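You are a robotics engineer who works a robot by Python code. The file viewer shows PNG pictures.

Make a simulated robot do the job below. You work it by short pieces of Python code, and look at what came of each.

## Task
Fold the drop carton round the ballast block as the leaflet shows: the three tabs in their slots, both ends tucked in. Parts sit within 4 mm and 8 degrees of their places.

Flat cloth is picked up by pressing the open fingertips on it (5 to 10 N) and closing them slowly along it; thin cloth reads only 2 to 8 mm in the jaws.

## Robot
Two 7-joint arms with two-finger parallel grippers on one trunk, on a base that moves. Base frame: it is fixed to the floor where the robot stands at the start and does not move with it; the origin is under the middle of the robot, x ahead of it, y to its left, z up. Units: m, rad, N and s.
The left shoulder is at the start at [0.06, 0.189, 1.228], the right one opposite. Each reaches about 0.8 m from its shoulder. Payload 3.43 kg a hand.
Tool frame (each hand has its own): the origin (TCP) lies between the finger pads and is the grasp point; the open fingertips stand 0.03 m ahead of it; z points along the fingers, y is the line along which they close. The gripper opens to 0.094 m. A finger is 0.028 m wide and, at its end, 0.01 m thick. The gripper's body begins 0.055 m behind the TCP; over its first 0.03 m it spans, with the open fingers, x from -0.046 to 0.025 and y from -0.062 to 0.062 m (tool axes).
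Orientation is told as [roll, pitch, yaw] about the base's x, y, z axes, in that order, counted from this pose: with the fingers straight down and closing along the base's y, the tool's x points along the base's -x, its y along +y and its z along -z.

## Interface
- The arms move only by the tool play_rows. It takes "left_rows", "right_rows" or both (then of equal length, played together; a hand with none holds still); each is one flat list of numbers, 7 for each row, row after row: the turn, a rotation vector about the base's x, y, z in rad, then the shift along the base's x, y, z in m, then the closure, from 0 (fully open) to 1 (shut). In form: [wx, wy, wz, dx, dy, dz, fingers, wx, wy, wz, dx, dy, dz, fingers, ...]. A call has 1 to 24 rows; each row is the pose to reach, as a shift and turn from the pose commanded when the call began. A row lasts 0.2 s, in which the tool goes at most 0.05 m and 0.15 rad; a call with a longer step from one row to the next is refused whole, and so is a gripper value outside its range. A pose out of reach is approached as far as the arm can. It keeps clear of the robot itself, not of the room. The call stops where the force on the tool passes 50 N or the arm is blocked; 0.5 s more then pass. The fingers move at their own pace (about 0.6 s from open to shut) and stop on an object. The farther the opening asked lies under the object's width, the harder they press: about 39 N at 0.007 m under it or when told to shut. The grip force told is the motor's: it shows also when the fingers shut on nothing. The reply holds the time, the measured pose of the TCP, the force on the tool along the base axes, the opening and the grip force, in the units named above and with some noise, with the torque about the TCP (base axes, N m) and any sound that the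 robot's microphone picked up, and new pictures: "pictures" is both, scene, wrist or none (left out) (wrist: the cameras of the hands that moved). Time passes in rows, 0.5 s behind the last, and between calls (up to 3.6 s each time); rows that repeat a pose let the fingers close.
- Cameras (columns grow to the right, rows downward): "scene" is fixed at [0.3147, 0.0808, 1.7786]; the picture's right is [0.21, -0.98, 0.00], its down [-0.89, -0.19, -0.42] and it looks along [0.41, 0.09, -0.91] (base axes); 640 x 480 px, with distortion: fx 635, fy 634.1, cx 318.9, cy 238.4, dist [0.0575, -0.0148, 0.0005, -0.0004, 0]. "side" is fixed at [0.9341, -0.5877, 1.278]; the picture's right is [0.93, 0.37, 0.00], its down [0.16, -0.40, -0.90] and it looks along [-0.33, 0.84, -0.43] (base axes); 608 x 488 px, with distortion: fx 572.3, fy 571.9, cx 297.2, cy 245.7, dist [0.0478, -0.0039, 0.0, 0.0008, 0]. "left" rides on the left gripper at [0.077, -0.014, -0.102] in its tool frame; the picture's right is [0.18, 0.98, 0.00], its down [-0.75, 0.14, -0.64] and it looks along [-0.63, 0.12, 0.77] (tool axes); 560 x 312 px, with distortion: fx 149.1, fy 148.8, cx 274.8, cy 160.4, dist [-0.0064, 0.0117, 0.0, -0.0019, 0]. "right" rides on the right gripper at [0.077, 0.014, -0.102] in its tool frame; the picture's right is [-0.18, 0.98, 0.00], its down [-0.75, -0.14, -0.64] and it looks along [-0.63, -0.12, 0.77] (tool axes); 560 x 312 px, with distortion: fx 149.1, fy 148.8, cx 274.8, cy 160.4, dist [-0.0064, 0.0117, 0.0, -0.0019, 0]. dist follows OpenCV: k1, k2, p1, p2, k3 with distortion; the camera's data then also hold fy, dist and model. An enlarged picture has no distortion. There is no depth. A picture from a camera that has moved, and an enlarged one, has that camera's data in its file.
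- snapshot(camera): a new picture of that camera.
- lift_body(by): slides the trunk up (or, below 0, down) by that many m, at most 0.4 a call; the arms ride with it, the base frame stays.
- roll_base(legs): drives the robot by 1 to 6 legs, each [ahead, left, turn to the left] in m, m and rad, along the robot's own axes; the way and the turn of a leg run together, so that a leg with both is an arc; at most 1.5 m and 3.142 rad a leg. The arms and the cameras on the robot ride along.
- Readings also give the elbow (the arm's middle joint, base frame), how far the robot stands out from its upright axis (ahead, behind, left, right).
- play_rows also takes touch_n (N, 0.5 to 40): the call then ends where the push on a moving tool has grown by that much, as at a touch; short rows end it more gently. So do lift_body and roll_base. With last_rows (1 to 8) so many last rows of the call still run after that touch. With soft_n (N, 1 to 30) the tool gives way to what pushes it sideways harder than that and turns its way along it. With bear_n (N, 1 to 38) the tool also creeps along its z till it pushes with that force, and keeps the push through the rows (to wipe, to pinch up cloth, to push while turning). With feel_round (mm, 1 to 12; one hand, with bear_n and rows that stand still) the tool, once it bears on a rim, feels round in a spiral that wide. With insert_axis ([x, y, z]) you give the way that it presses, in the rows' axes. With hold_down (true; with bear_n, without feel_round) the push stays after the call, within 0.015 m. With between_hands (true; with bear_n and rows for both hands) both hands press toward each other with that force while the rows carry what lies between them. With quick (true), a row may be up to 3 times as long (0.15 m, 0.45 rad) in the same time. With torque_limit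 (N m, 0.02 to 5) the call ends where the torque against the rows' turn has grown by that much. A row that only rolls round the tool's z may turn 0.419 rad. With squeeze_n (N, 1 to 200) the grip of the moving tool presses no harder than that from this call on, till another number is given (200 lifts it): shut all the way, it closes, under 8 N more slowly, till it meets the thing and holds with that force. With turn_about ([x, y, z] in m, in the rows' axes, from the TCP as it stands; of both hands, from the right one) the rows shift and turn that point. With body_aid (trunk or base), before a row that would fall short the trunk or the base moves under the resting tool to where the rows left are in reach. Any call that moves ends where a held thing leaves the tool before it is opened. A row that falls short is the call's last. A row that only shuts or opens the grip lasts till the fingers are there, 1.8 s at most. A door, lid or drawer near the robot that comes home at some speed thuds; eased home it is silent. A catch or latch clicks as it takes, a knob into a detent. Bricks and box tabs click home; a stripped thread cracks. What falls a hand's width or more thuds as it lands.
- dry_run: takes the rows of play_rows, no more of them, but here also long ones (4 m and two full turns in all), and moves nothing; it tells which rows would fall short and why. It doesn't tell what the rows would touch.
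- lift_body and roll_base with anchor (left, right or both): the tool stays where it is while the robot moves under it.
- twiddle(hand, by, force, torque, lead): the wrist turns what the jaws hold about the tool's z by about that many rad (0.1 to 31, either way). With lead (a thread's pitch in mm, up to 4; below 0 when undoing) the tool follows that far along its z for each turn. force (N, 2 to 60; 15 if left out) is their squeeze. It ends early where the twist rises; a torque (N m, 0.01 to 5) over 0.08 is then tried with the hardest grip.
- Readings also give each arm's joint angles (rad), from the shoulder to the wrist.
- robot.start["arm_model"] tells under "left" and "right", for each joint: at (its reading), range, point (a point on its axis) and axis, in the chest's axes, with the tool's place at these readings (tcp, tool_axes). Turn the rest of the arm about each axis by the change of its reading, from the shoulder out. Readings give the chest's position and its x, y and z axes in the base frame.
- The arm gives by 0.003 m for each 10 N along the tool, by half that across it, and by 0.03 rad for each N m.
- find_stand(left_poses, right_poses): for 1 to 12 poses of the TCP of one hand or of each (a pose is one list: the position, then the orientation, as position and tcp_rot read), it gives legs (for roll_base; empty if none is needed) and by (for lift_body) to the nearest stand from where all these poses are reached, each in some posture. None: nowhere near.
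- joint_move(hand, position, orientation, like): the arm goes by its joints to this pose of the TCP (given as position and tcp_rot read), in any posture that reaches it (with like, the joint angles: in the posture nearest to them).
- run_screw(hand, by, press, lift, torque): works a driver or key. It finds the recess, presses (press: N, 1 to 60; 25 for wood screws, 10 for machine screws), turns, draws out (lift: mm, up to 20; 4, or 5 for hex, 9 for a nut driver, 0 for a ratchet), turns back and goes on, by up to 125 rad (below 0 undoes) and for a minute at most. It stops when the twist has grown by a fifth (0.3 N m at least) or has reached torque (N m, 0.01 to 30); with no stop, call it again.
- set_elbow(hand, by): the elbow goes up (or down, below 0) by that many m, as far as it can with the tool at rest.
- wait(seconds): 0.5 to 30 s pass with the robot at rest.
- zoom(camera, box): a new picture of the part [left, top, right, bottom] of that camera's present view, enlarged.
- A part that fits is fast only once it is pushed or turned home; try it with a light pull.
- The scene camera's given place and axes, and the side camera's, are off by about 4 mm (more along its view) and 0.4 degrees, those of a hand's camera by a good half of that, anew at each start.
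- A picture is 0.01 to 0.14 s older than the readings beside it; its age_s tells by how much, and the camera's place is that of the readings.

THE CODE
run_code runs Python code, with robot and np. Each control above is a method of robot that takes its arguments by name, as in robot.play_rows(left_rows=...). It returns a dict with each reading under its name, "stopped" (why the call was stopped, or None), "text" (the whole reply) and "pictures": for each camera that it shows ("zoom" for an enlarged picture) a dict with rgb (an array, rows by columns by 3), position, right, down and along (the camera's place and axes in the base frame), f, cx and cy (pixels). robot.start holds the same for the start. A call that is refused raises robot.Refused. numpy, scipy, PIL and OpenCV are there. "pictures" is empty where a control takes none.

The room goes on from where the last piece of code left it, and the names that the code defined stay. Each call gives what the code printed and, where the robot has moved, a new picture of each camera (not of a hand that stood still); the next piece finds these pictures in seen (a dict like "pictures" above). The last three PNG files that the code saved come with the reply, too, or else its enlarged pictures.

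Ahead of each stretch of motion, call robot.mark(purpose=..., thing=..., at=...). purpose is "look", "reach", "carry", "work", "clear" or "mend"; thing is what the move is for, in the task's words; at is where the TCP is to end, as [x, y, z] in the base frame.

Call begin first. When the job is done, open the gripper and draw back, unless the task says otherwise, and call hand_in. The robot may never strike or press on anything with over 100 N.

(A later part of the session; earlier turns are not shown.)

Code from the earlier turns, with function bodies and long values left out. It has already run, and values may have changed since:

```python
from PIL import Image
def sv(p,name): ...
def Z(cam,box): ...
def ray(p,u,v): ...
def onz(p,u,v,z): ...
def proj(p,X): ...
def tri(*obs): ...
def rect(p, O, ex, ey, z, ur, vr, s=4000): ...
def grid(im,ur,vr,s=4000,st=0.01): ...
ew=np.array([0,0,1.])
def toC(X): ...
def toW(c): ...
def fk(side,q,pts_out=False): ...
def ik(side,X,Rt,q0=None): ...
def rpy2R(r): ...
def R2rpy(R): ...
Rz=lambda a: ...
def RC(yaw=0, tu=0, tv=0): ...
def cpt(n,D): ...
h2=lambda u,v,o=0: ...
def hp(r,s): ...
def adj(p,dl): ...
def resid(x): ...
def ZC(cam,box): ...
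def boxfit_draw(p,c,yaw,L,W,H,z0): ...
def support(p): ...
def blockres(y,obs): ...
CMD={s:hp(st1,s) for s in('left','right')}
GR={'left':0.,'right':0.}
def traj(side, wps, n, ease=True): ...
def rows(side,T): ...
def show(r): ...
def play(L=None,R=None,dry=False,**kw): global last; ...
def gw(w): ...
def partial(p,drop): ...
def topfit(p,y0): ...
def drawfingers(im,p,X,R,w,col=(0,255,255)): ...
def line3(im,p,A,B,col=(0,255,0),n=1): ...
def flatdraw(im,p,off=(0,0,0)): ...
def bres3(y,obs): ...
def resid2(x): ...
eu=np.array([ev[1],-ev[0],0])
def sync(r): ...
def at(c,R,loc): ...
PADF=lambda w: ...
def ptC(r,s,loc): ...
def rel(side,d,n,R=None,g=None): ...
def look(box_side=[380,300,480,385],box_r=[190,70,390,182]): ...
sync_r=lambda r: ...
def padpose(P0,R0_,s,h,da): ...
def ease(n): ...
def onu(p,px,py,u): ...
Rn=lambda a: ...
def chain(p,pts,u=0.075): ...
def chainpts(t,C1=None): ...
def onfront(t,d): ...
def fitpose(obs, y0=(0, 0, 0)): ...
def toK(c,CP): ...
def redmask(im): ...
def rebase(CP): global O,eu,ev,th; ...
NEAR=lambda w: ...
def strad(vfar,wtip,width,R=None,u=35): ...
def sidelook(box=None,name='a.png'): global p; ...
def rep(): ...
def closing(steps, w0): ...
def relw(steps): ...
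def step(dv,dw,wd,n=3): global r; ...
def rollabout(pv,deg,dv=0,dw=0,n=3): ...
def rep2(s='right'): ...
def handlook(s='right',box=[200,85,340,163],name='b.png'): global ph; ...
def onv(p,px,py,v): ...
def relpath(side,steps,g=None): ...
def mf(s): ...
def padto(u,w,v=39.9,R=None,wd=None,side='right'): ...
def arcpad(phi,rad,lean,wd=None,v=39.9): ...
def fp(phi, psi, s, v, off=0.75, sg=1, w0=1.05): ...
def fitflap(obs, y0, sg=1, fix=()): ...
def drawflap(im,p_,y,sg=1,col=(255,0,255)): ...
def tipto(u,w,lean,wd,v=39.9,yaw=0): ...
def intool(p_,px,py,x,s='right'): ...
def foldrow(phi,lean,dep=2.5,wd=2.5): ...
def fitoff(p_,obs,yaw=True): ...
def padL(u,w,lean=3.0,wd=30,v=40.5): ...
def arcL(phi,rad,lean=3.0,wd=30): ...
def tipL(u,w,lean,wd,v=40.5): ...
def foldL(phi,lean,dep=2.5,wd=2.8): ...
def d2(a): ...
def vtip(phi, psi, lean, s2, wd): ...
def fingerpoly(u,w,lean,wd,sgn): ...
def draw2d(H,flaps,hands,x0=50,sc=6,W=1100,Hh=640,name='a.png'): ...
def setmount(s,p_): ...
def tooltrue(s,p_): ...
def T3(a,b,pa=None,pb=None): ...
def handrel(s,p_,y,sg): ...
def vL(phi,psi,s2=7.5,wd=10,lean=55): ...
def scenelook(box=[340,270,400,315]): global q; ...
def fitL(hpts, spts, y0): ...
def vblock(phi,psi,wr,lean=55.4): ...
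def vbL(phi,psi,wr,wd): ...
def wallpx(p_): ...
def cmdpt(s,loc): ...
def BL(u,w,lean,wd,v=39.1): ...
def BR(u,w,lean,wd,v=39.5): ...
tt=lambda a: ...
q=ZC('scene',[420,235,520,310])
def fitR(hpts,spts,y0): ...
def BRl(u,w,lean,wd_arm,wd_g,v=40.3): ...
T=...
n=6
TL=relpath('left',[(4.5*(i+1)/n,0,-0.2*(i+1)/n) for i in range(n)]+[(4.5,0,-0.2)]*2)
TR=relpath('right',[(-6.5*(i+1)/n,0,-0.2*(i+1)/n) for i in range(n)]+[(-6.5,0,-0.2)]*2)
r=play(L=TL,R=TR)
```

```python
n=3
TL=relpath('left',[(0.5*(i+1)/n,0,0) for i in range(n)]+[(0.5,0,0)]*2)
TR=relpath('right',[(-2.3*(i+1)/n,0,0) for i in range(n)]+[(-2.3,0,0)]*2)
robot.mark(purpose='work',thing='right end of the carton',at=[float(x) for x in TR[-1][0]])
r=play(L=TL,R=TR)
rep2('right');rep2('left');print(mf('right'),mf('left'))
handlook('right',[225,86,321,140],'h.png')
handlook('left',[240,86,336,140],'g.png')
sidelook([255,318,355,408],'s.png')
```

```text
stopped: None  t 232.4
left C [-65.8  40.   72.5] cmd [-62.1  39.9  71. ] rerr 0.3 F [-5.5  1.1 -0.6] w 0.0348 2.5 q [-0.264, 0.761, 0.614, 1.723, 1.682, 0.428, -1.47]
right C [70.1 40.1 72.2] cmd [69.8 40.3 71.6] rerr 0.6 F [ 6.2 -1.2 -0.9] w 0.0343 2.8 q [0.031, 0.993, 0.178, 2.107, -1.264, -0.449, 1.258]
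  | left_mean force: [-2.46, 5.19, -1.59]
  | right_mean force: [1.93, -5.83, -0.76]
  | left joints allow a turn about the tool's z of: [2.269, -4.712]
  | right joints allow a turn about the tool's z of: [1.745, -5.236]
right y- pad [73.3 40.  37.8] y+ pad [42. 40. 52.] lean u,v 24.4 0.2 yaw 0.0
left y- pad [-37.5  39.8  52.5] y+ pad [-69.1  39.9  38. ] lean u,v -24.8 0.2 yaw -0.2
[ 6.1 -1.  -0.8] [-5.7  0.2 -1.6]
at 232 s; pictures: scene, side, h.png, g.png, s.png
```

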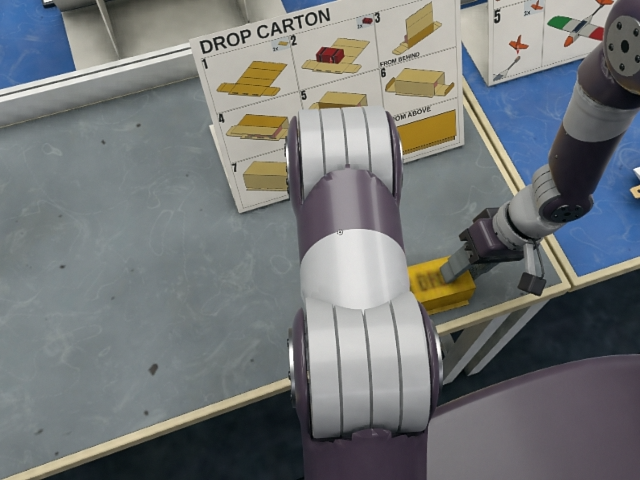

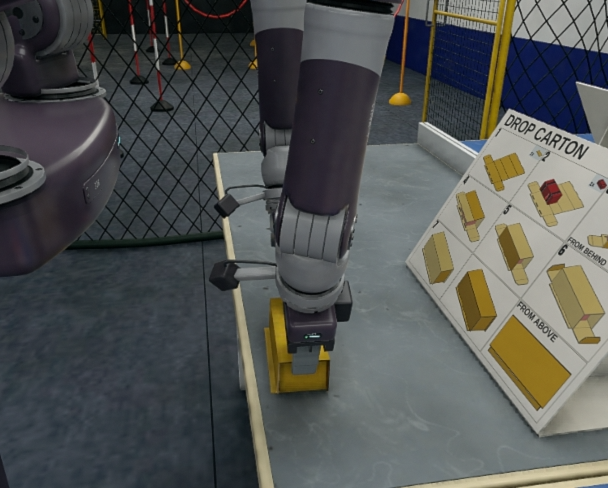

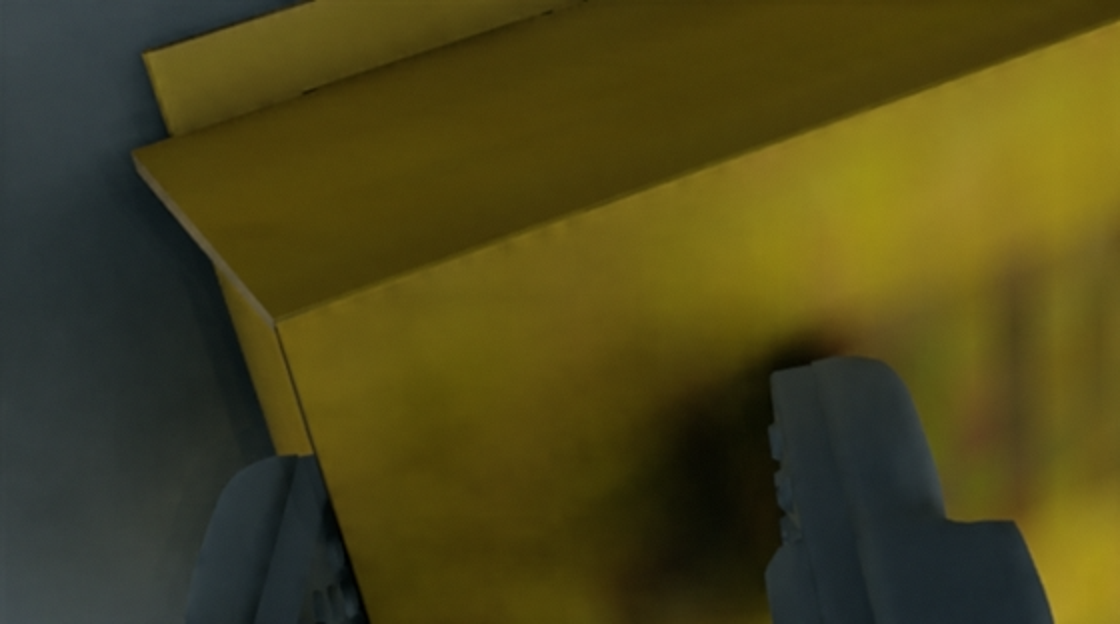

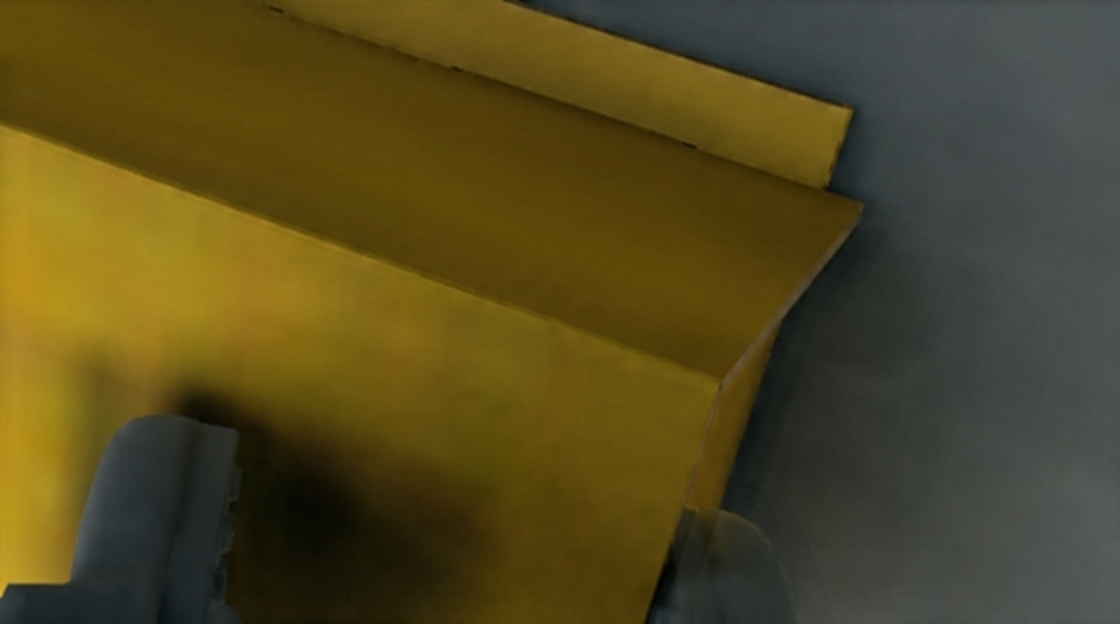

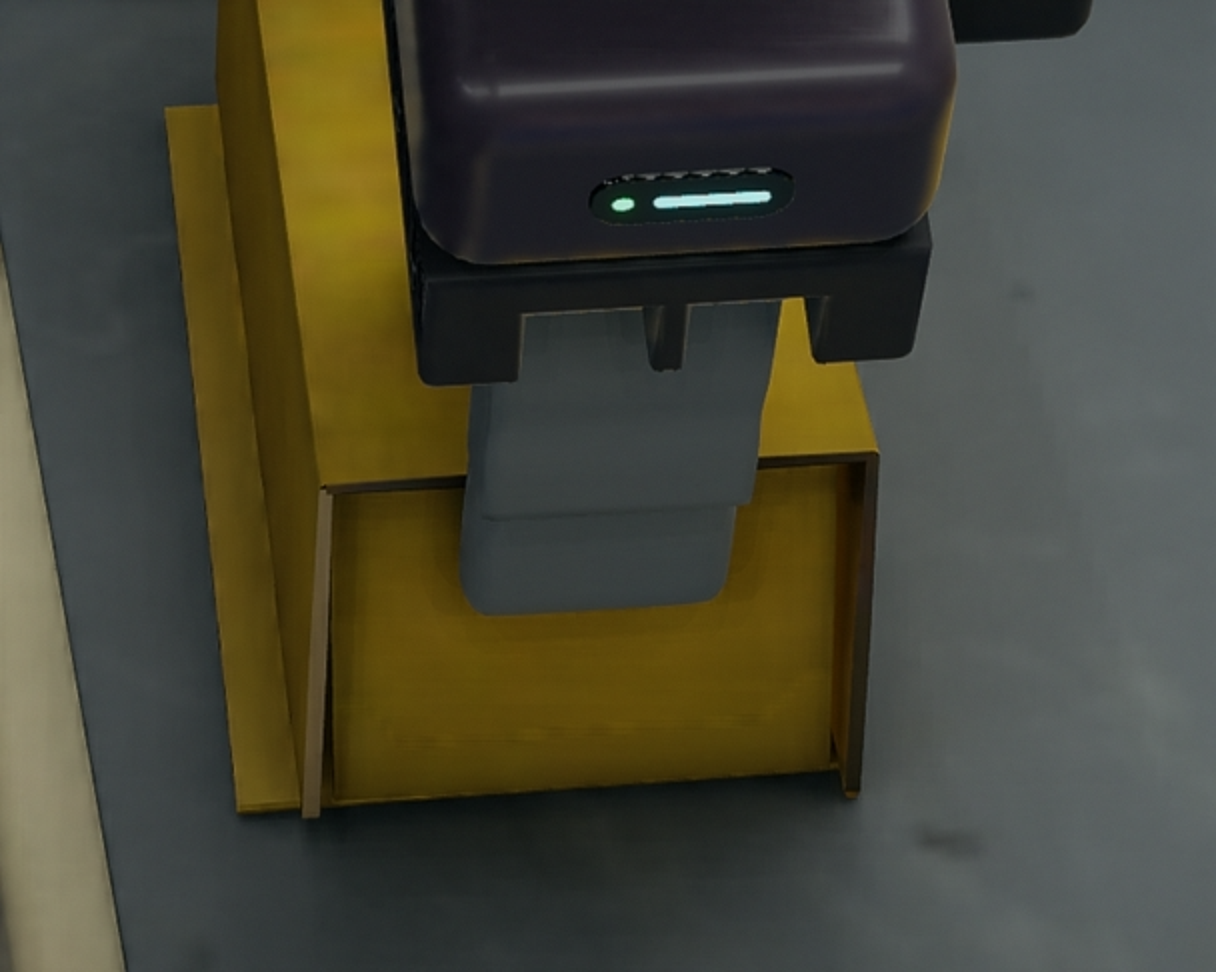

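```python
st=[(1.2,0,34.2),(2.6,0.1,34.2),(5,0.8,34.2),(10,4,34.2),(19,12,42),(32,25,58),(47,41,76),(60,56,94),(70,68,94),(75,75,94)]
def out(side,sg):
    X0,R=CMD[side]
    return [(X0+(sg*a*eu+b*ew)/1000,R,GR[side] if wd<35 else max(0.0,gw(wd/1000))) for a,b,wd in st]
TL=out('left',-1);TR=out('right',1)
print([round(t[2],3) for t in TL],[round(t[2],3) for t in TR])
a={'left_rows':rows('left',TL),'right_rows':rows('right',TR)}
txt=robot.dry_run(**a)['text'];print(txt)
if 'every row is in reach' in txt:
    robot.mark(purpose='clear',thing='drop carton',at=[float(x) for x in TR[-1][0]])
    r=play(L=TL,R=TR)
    scenelook([360,235,500,340])
    sidelook([255,318,355,408],'s.png')
```

```text
[0.638, 0.638, 0.638, 0.638, 0.553, 0.383, 0.191, 0.0, 0.0, 0.0] [0.636, 0.636, 0.636, 0.636, 0.553, 0.383, 0.191, 0.0, 0.0, 0.0]
every row is in reach
stopped: None  t 234.9
left C [-138.6   39.7  147.2] cmd [-137.1   39.9  146. ] rerr 0.3 F [-0.3  0.4 -0.3] w 0.094 0.1 q [-0.026, 0.593, 0.449, 1.974, 1.283, 0.461, -1.29]
right C [144.5  39.  147.2] cmd [144.8  40.3 146.6] rerr 0.1 F [0.1 0.  0. ] w 0.0941 0.0 q [0.293, 0.834, 0.003, 2.29, -1.838, -0.44, 1.606]
  | left joints allow a turn about the tool's z of: [2.269, -4.363]
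  | right joints allow a turn about the tool's z of: [1.396, -5.236]
at 235 s; pictures: scene, right, left, side, a.png, s.png
```

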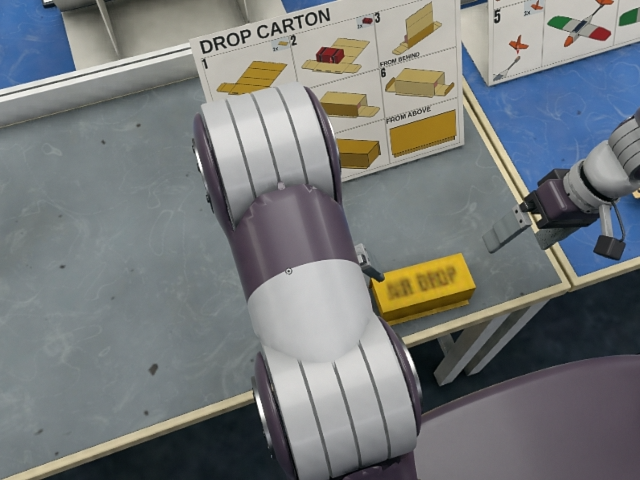

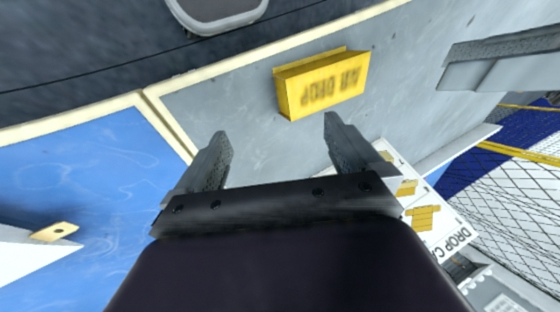

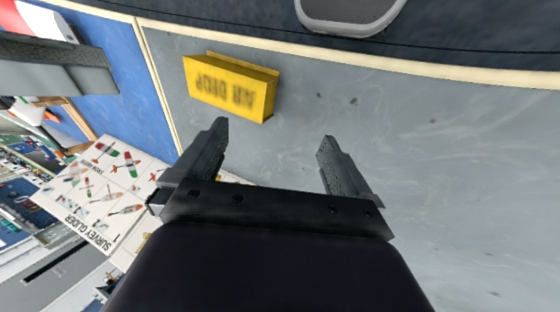

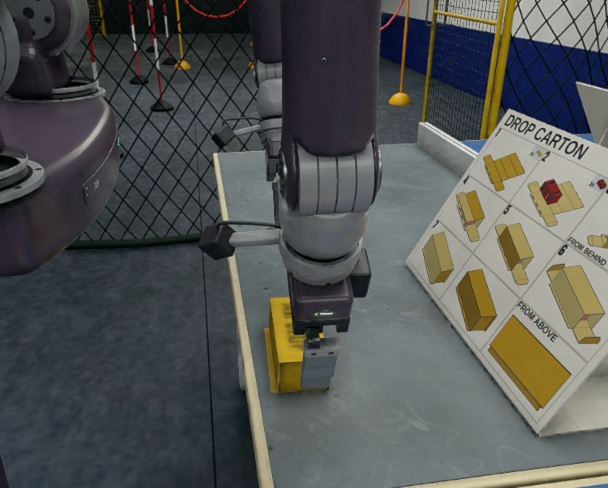

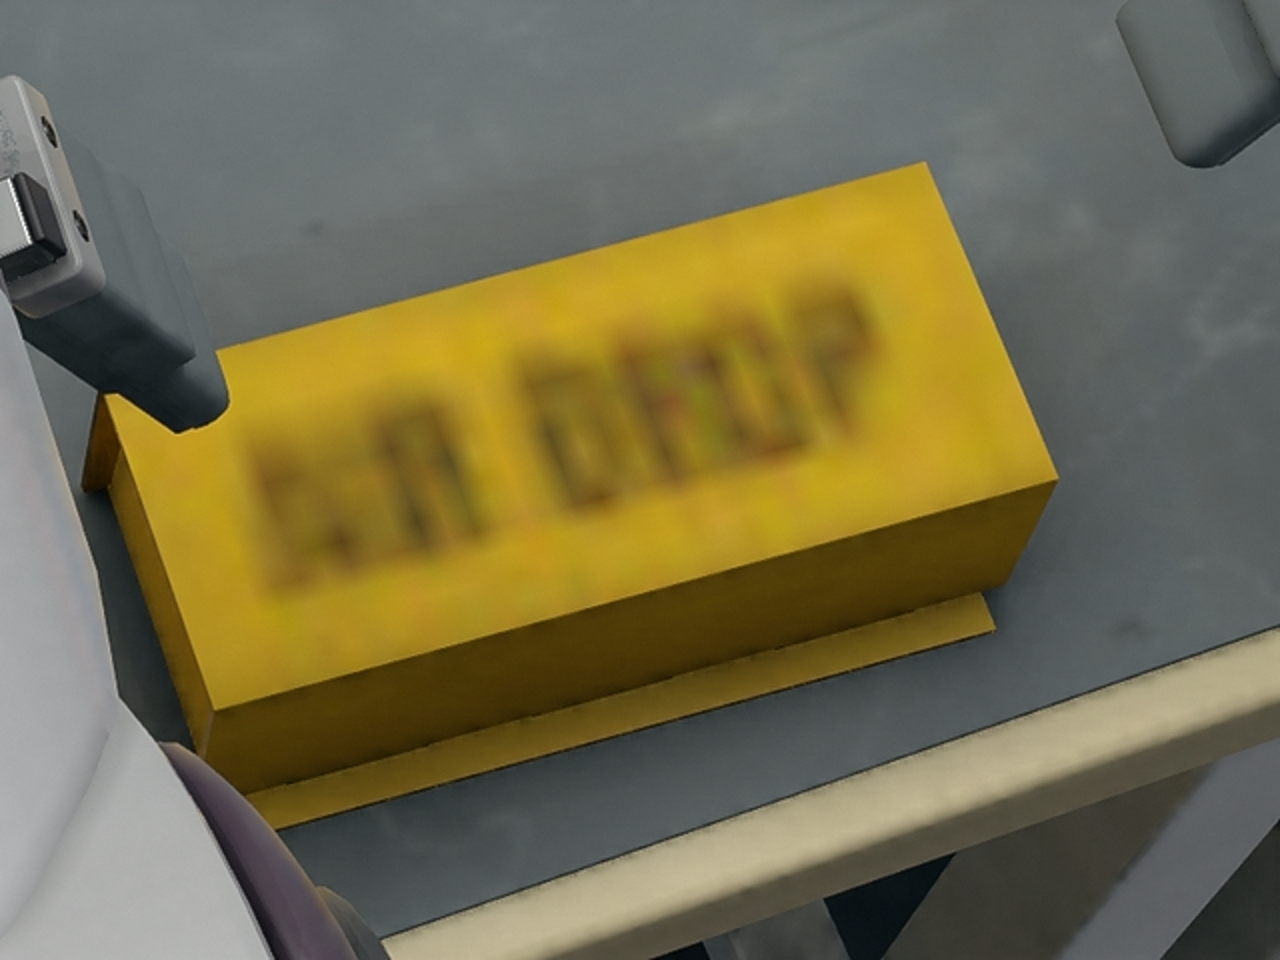

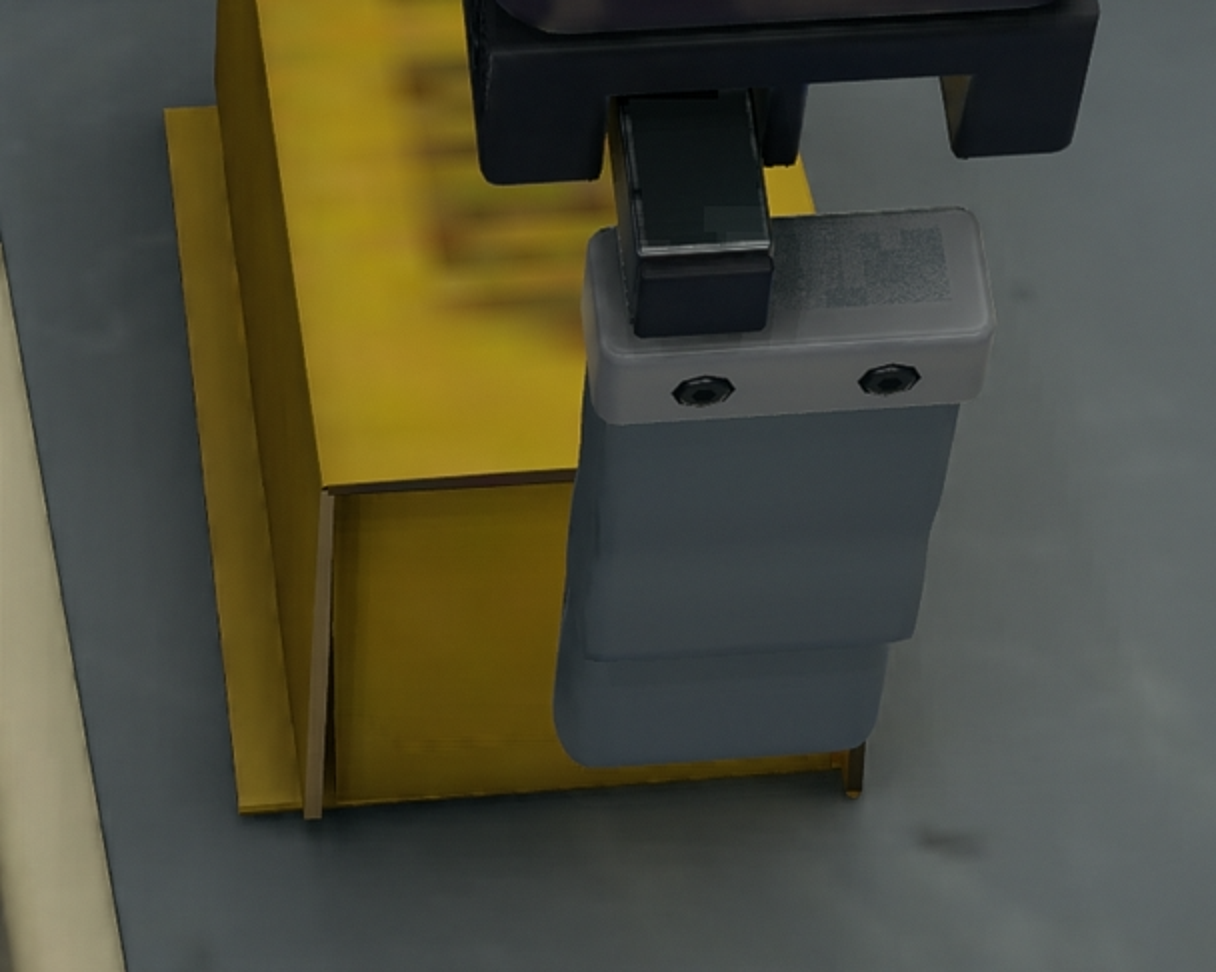

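```python
phR=handlook('right',[235,62,345,124],'h.png')
phL=handlook('left',[210,62,320,124],'g.png')
scenelook([358,270,398,300])
print(phR['rgb'].shape,phR['f'],q['rgb'].shape,q['f'])
print(toC(np.array(phR['position']))*1000,toC(np.array(phL['position']))*1000,toC(np.array(q['position']))*1000)
```

```text
(312, 560, 3) 747.3 (480, 640, 3) 10144.6
[172.75879604 -35.21866756 244.27003306] [-166.27385327  -38.72228081  245.07171935] [-253.67133107 -261.72609959  961.67187677]
at 235 s; pictures: h.png, g.png, a.png
```

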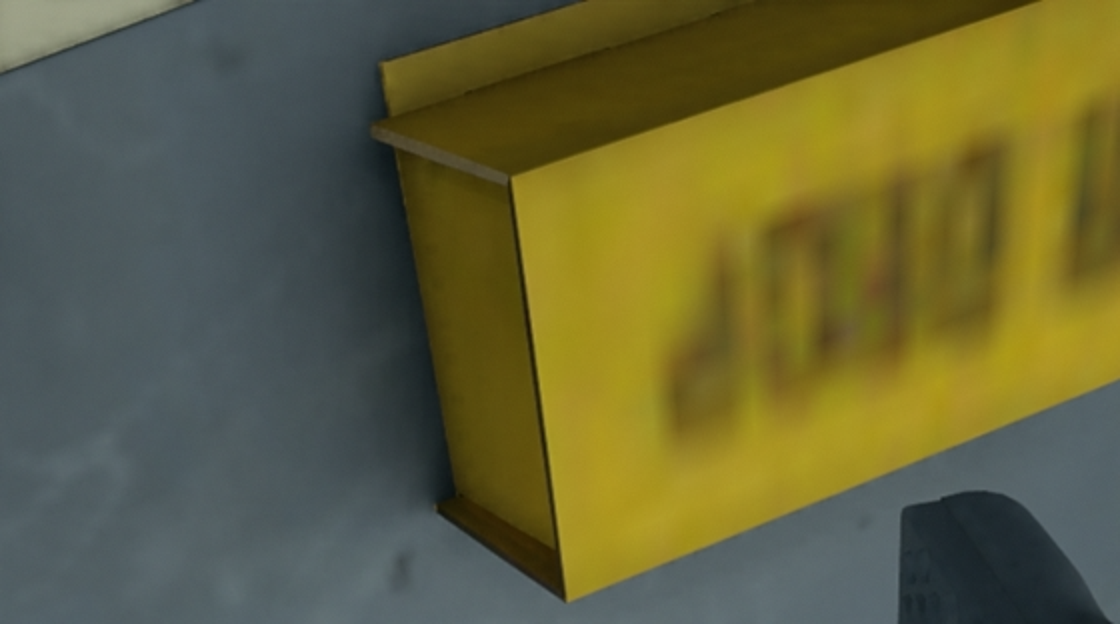

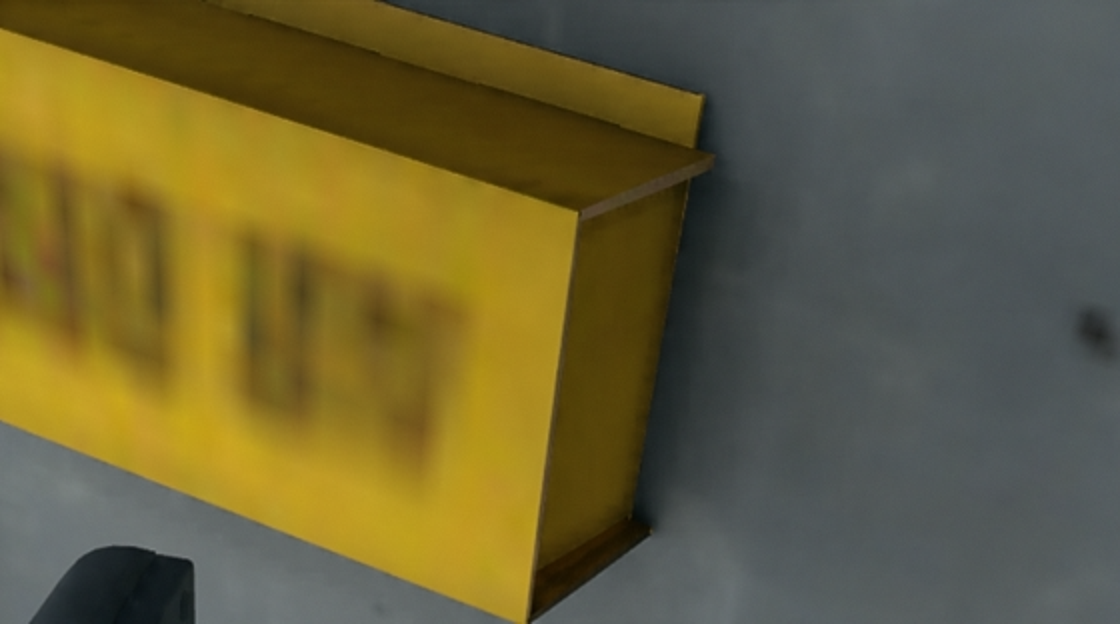

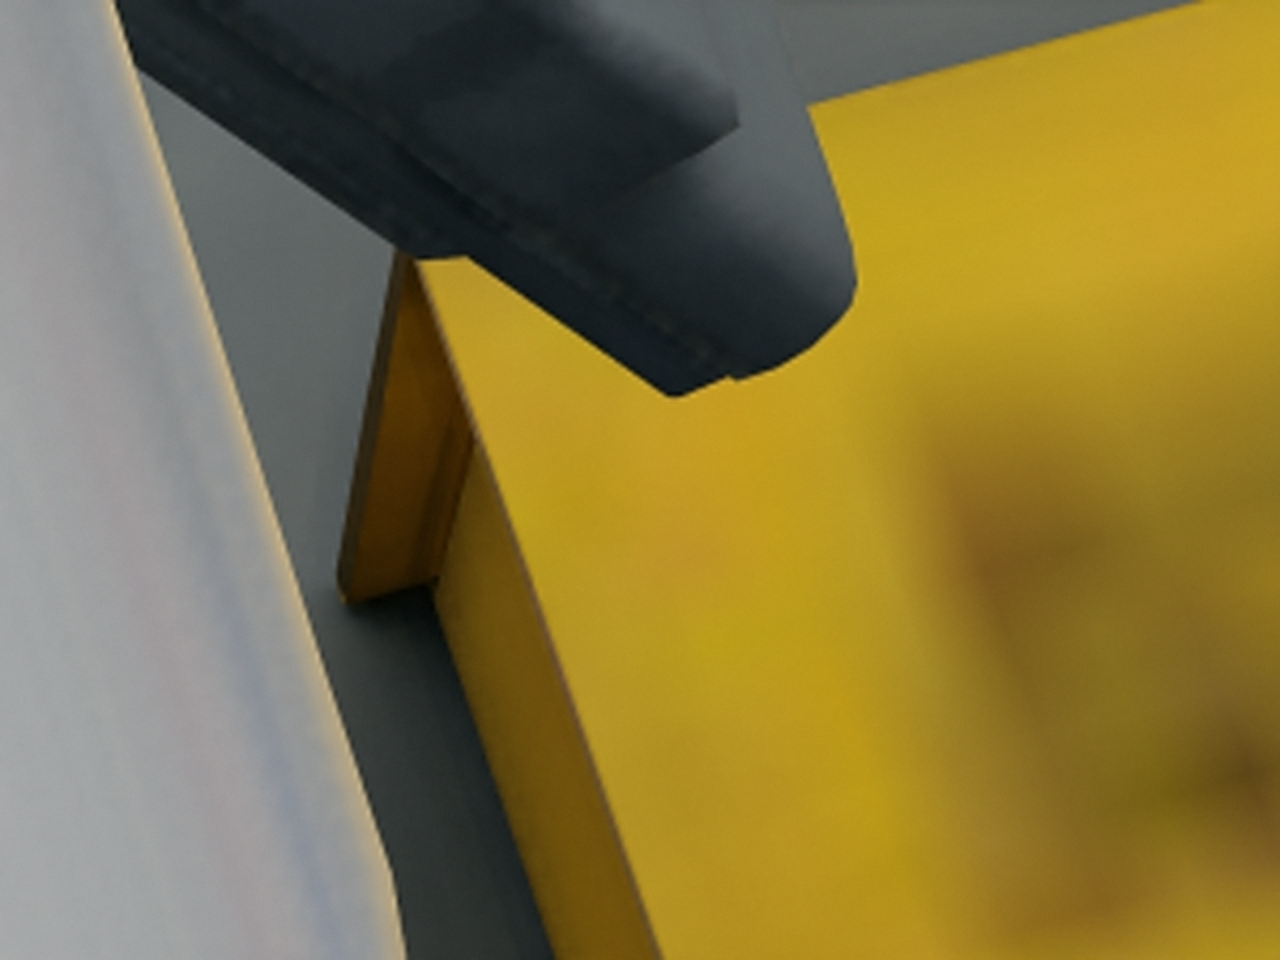

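```python
def edge_angle(p,bot,top,sg,w0=1.05):
    best=None
    for v in np.arange(0.050,0.085,0.0001):
        P=onv(p,*h2(*bot),v)
        if best is None or abs(P[2]-w0)<best[0]: best=(abs(P[2]-w0),v,P)
    _,v,P=best;Q=onv(p,*h2(*top),v);d=Q-P
    return P.round(1),Q.round(1),round(float(np.degrees(np.arctan2(d[2],sg*d[0]))),1)
print('right end',edge_angle(phR,(455,494),(553,548),1))
print('left end ',edge_angle(phL,(630,517),(537,570),-1))
print('left end scene',edge_angle(q,(436,596),(476,440),-1))
# better-lit close-ups of the two back corners
def enh(p,name,size):
    a=p['rgb'].astype(float);a=255*(np.clip(a/150,0,1))**0.6
    Image.fromarray(a.astype(np.uint8)).resize(size,Image.BICUBIC).save(name)
pr=ZC('right',[268,100,312,125]);enh(pr,'h.png',(1120,624))
pl=ZC('left',[246,100,290,125]);enh(pl,'g.png',(1120,624))
qq=ZC('scene',[385,270,485,345]);enh(qq,'a.png',(1280,960))
```

```text
right end (array([71.4, 69.3,  0.9]), array([70.1, 69.3, 34.7]), 92.2)
left end  (array([-66.8,  67.6,   1.1]), array([-65.4,  67.6,  33.7]), 92.4)
left end scene (array([-68.1,  67.6,   1.1]), array([-67.9,  67.6,  22.5]), 90.7)
at 235 s; pictures: h.png, g.png, a.png
```

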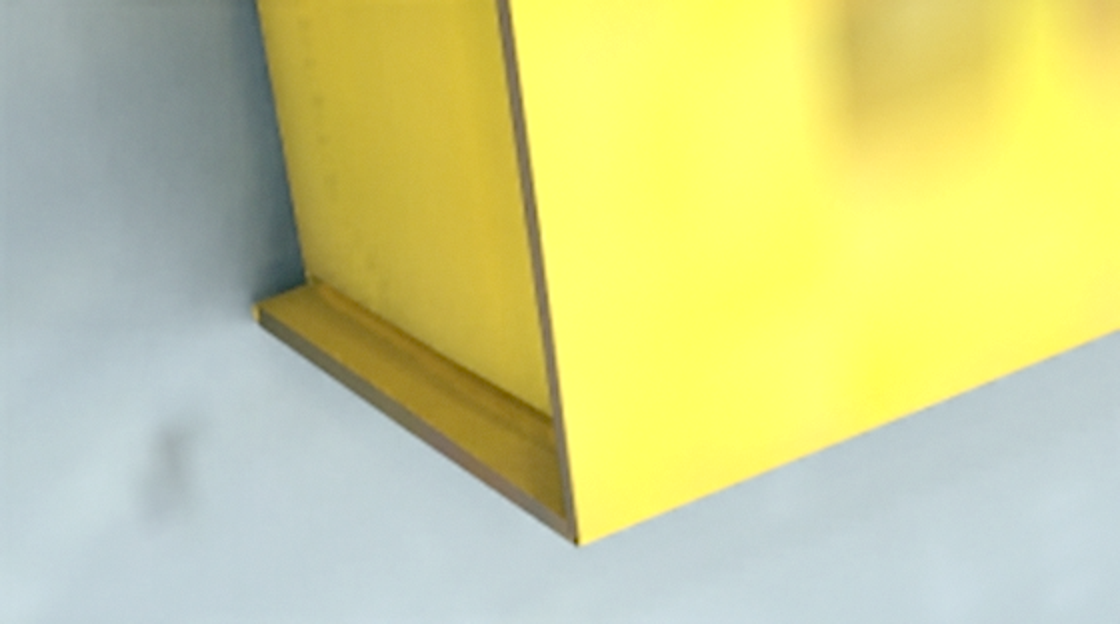

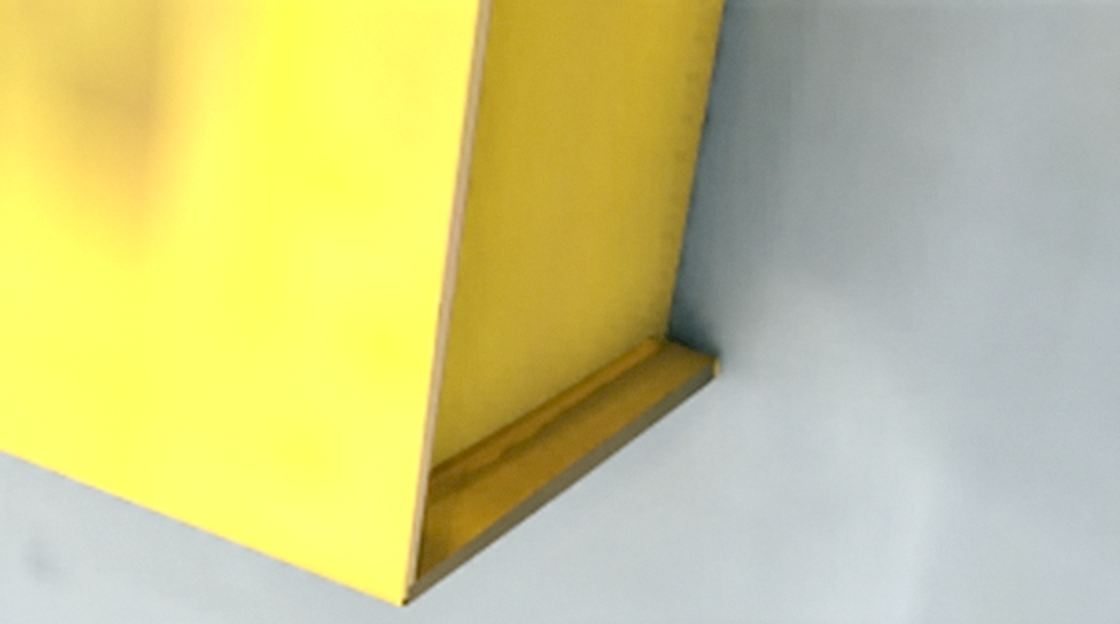

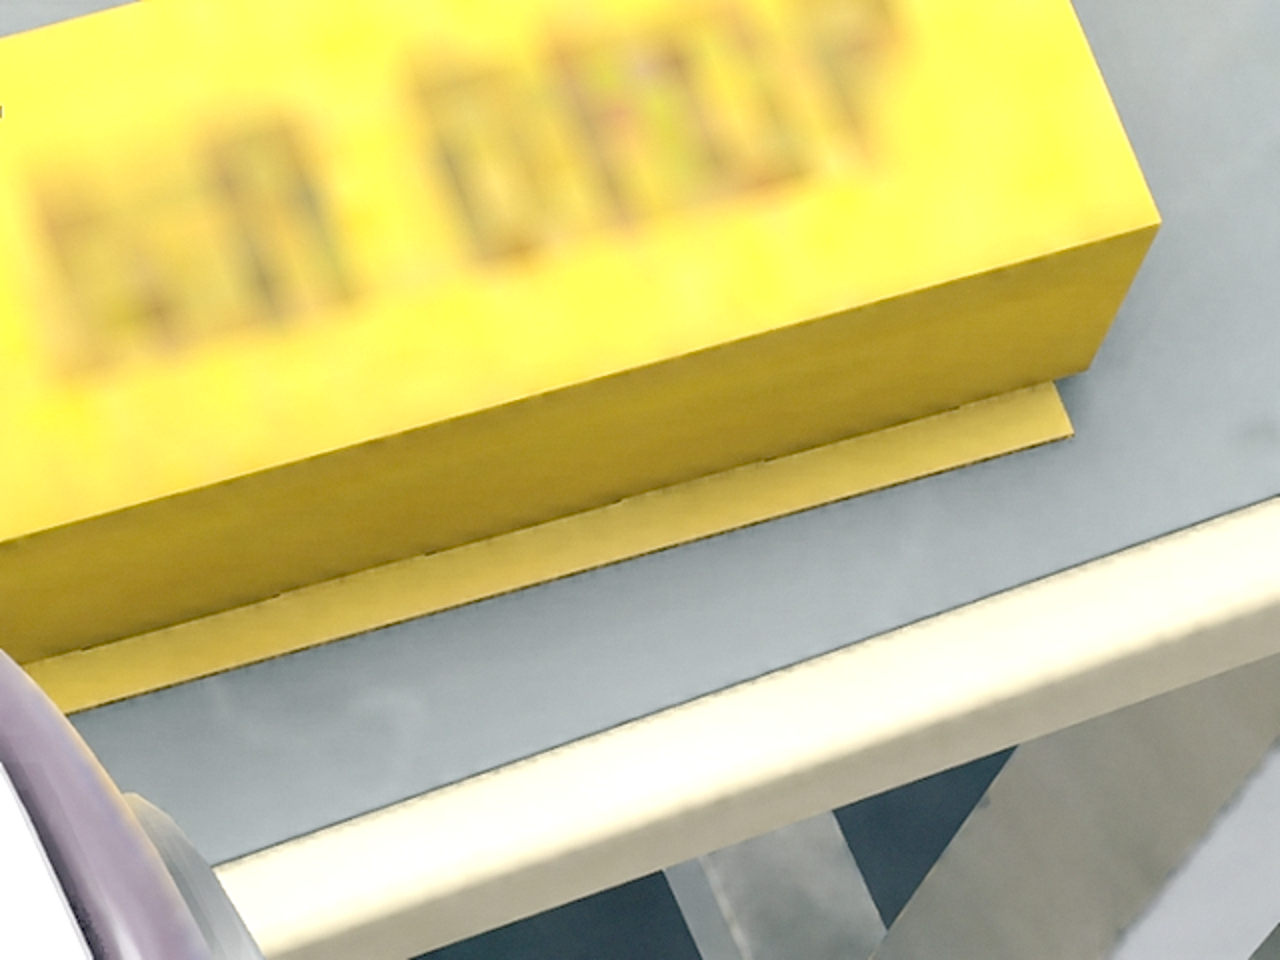

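```python
r=robot.wait(seconds=4)
phR2=handlook('right',[235,62,345,124],'h.png')
phL2=handlook('left',[210,62,320,124],'g.png')
print('right',edge_angle(phR2,(455,494),(553,548),1),np.abs(phR2['rgb'].astype(float)-phR['rgb']).mean().round(2))
print('left',np.abs(phL2['rgb'].astype(float)-phL['rgb']).mean().round(2))
z=robot.zoom(camera='side',box=[400,150,608,440])['pictures']['zoom']
Image.fromarray(z['rgb']).resize((z['rgb'].shape[1]*2,z['rgb'].shape[0]*2),Image.BICUBIC).save('a.png')
```

```text
right (array([71.5, 68.9,  1.1]), array([70.3, 68.9, 34.8]), 92.2) 3.83
left 4.4
at 239 s; pictures: scene, side, h.png, g.png, a.png
```

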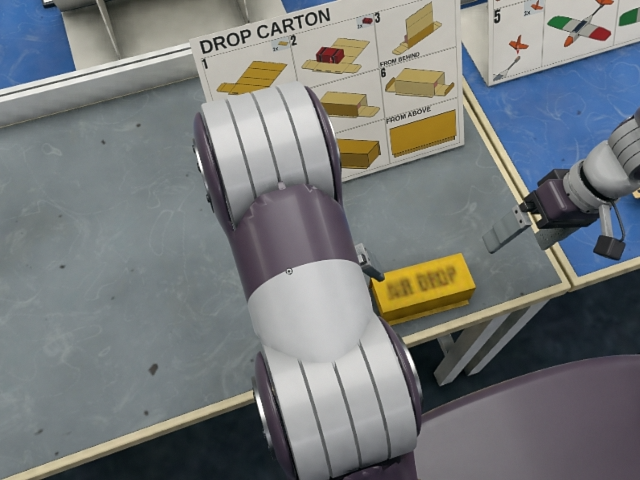

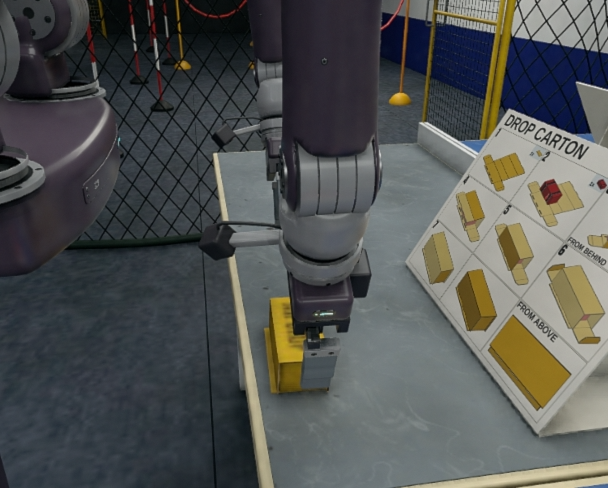

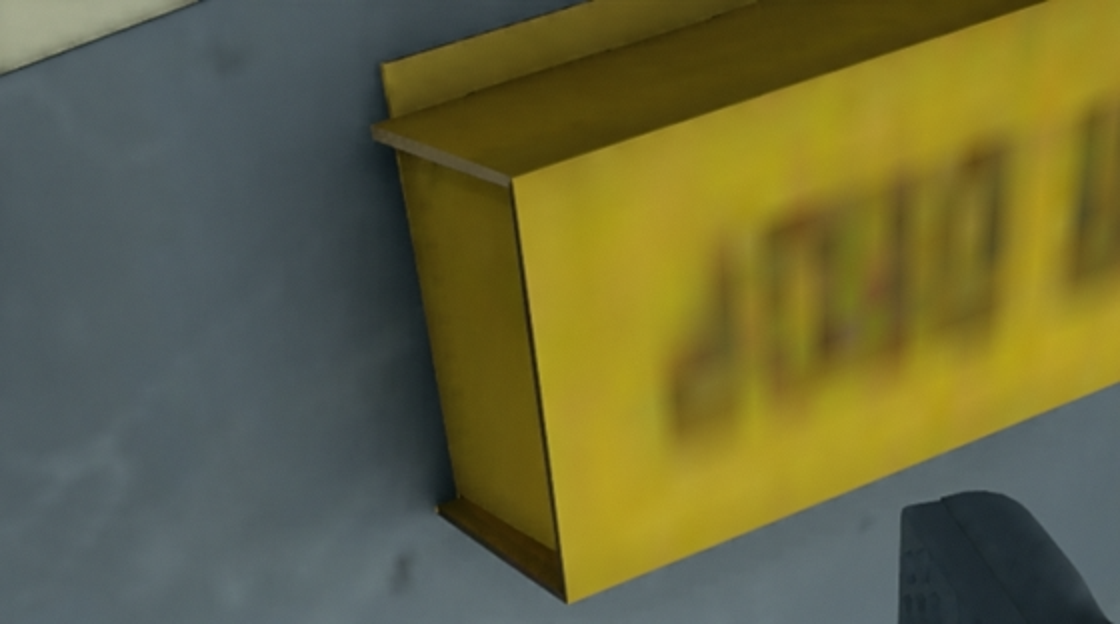

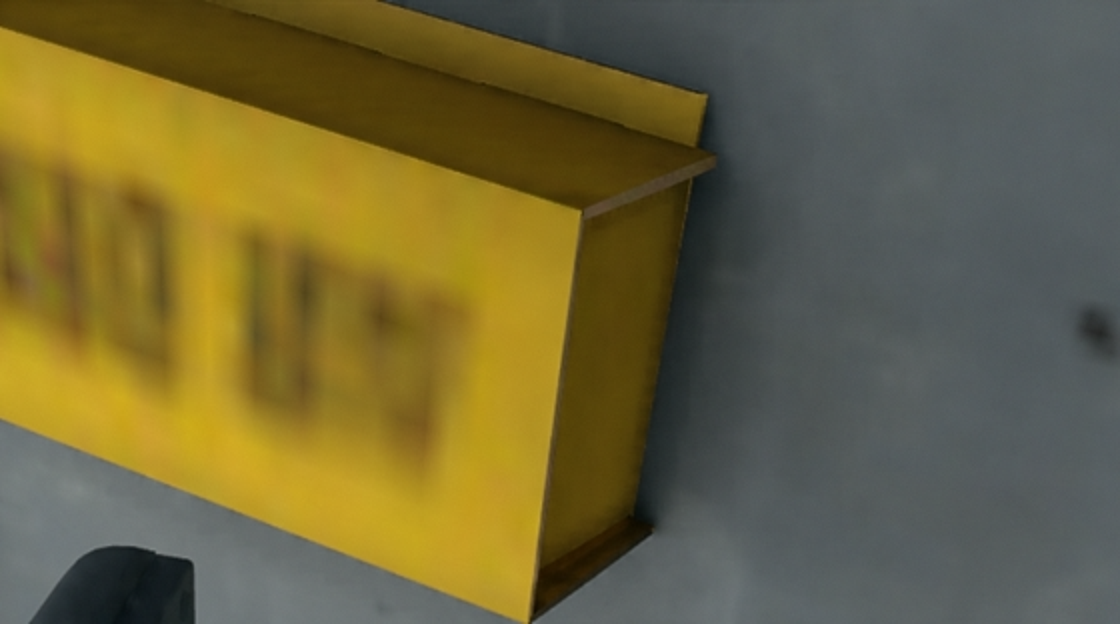

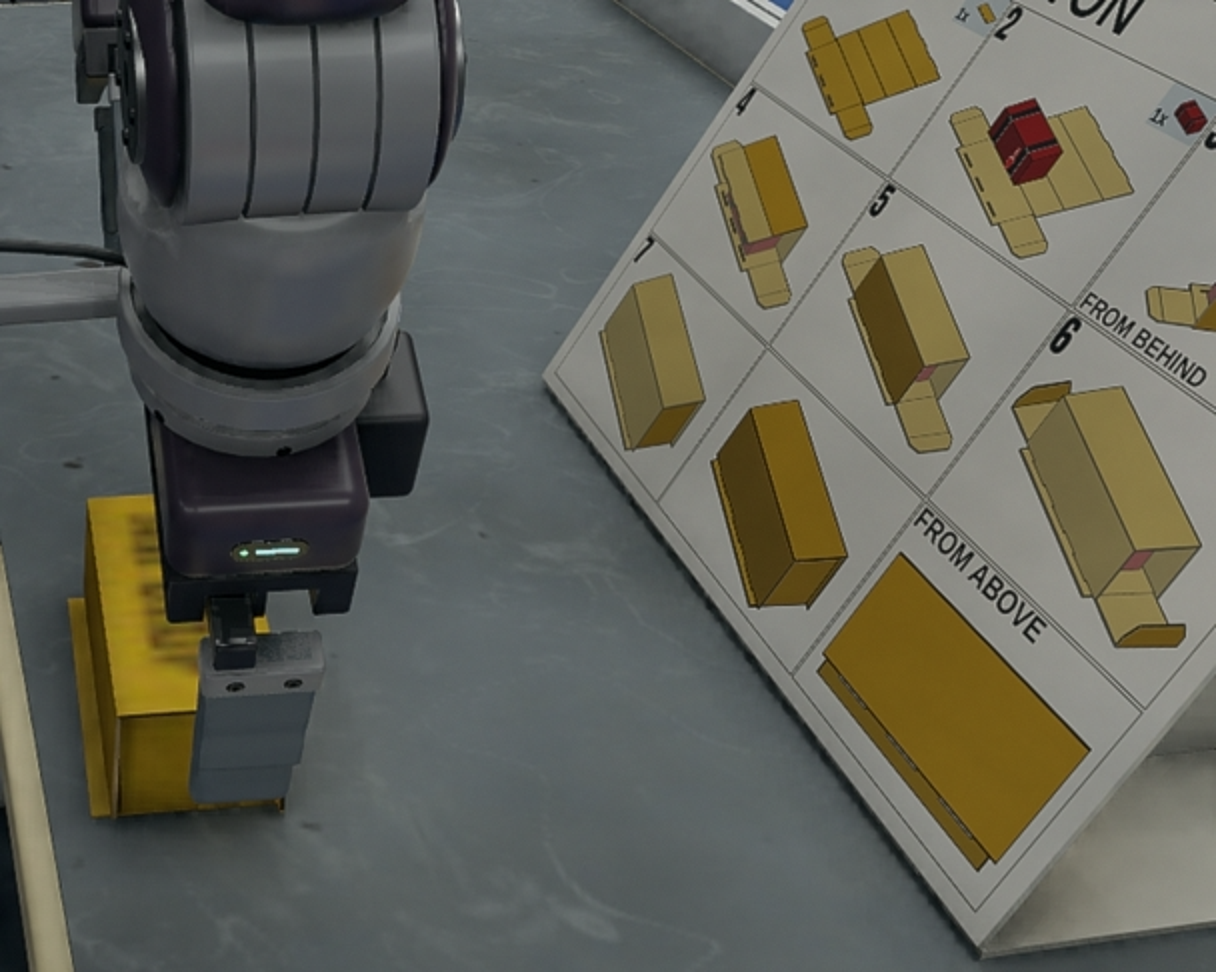

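Request:
hand_in()

```text
Handed in.
```

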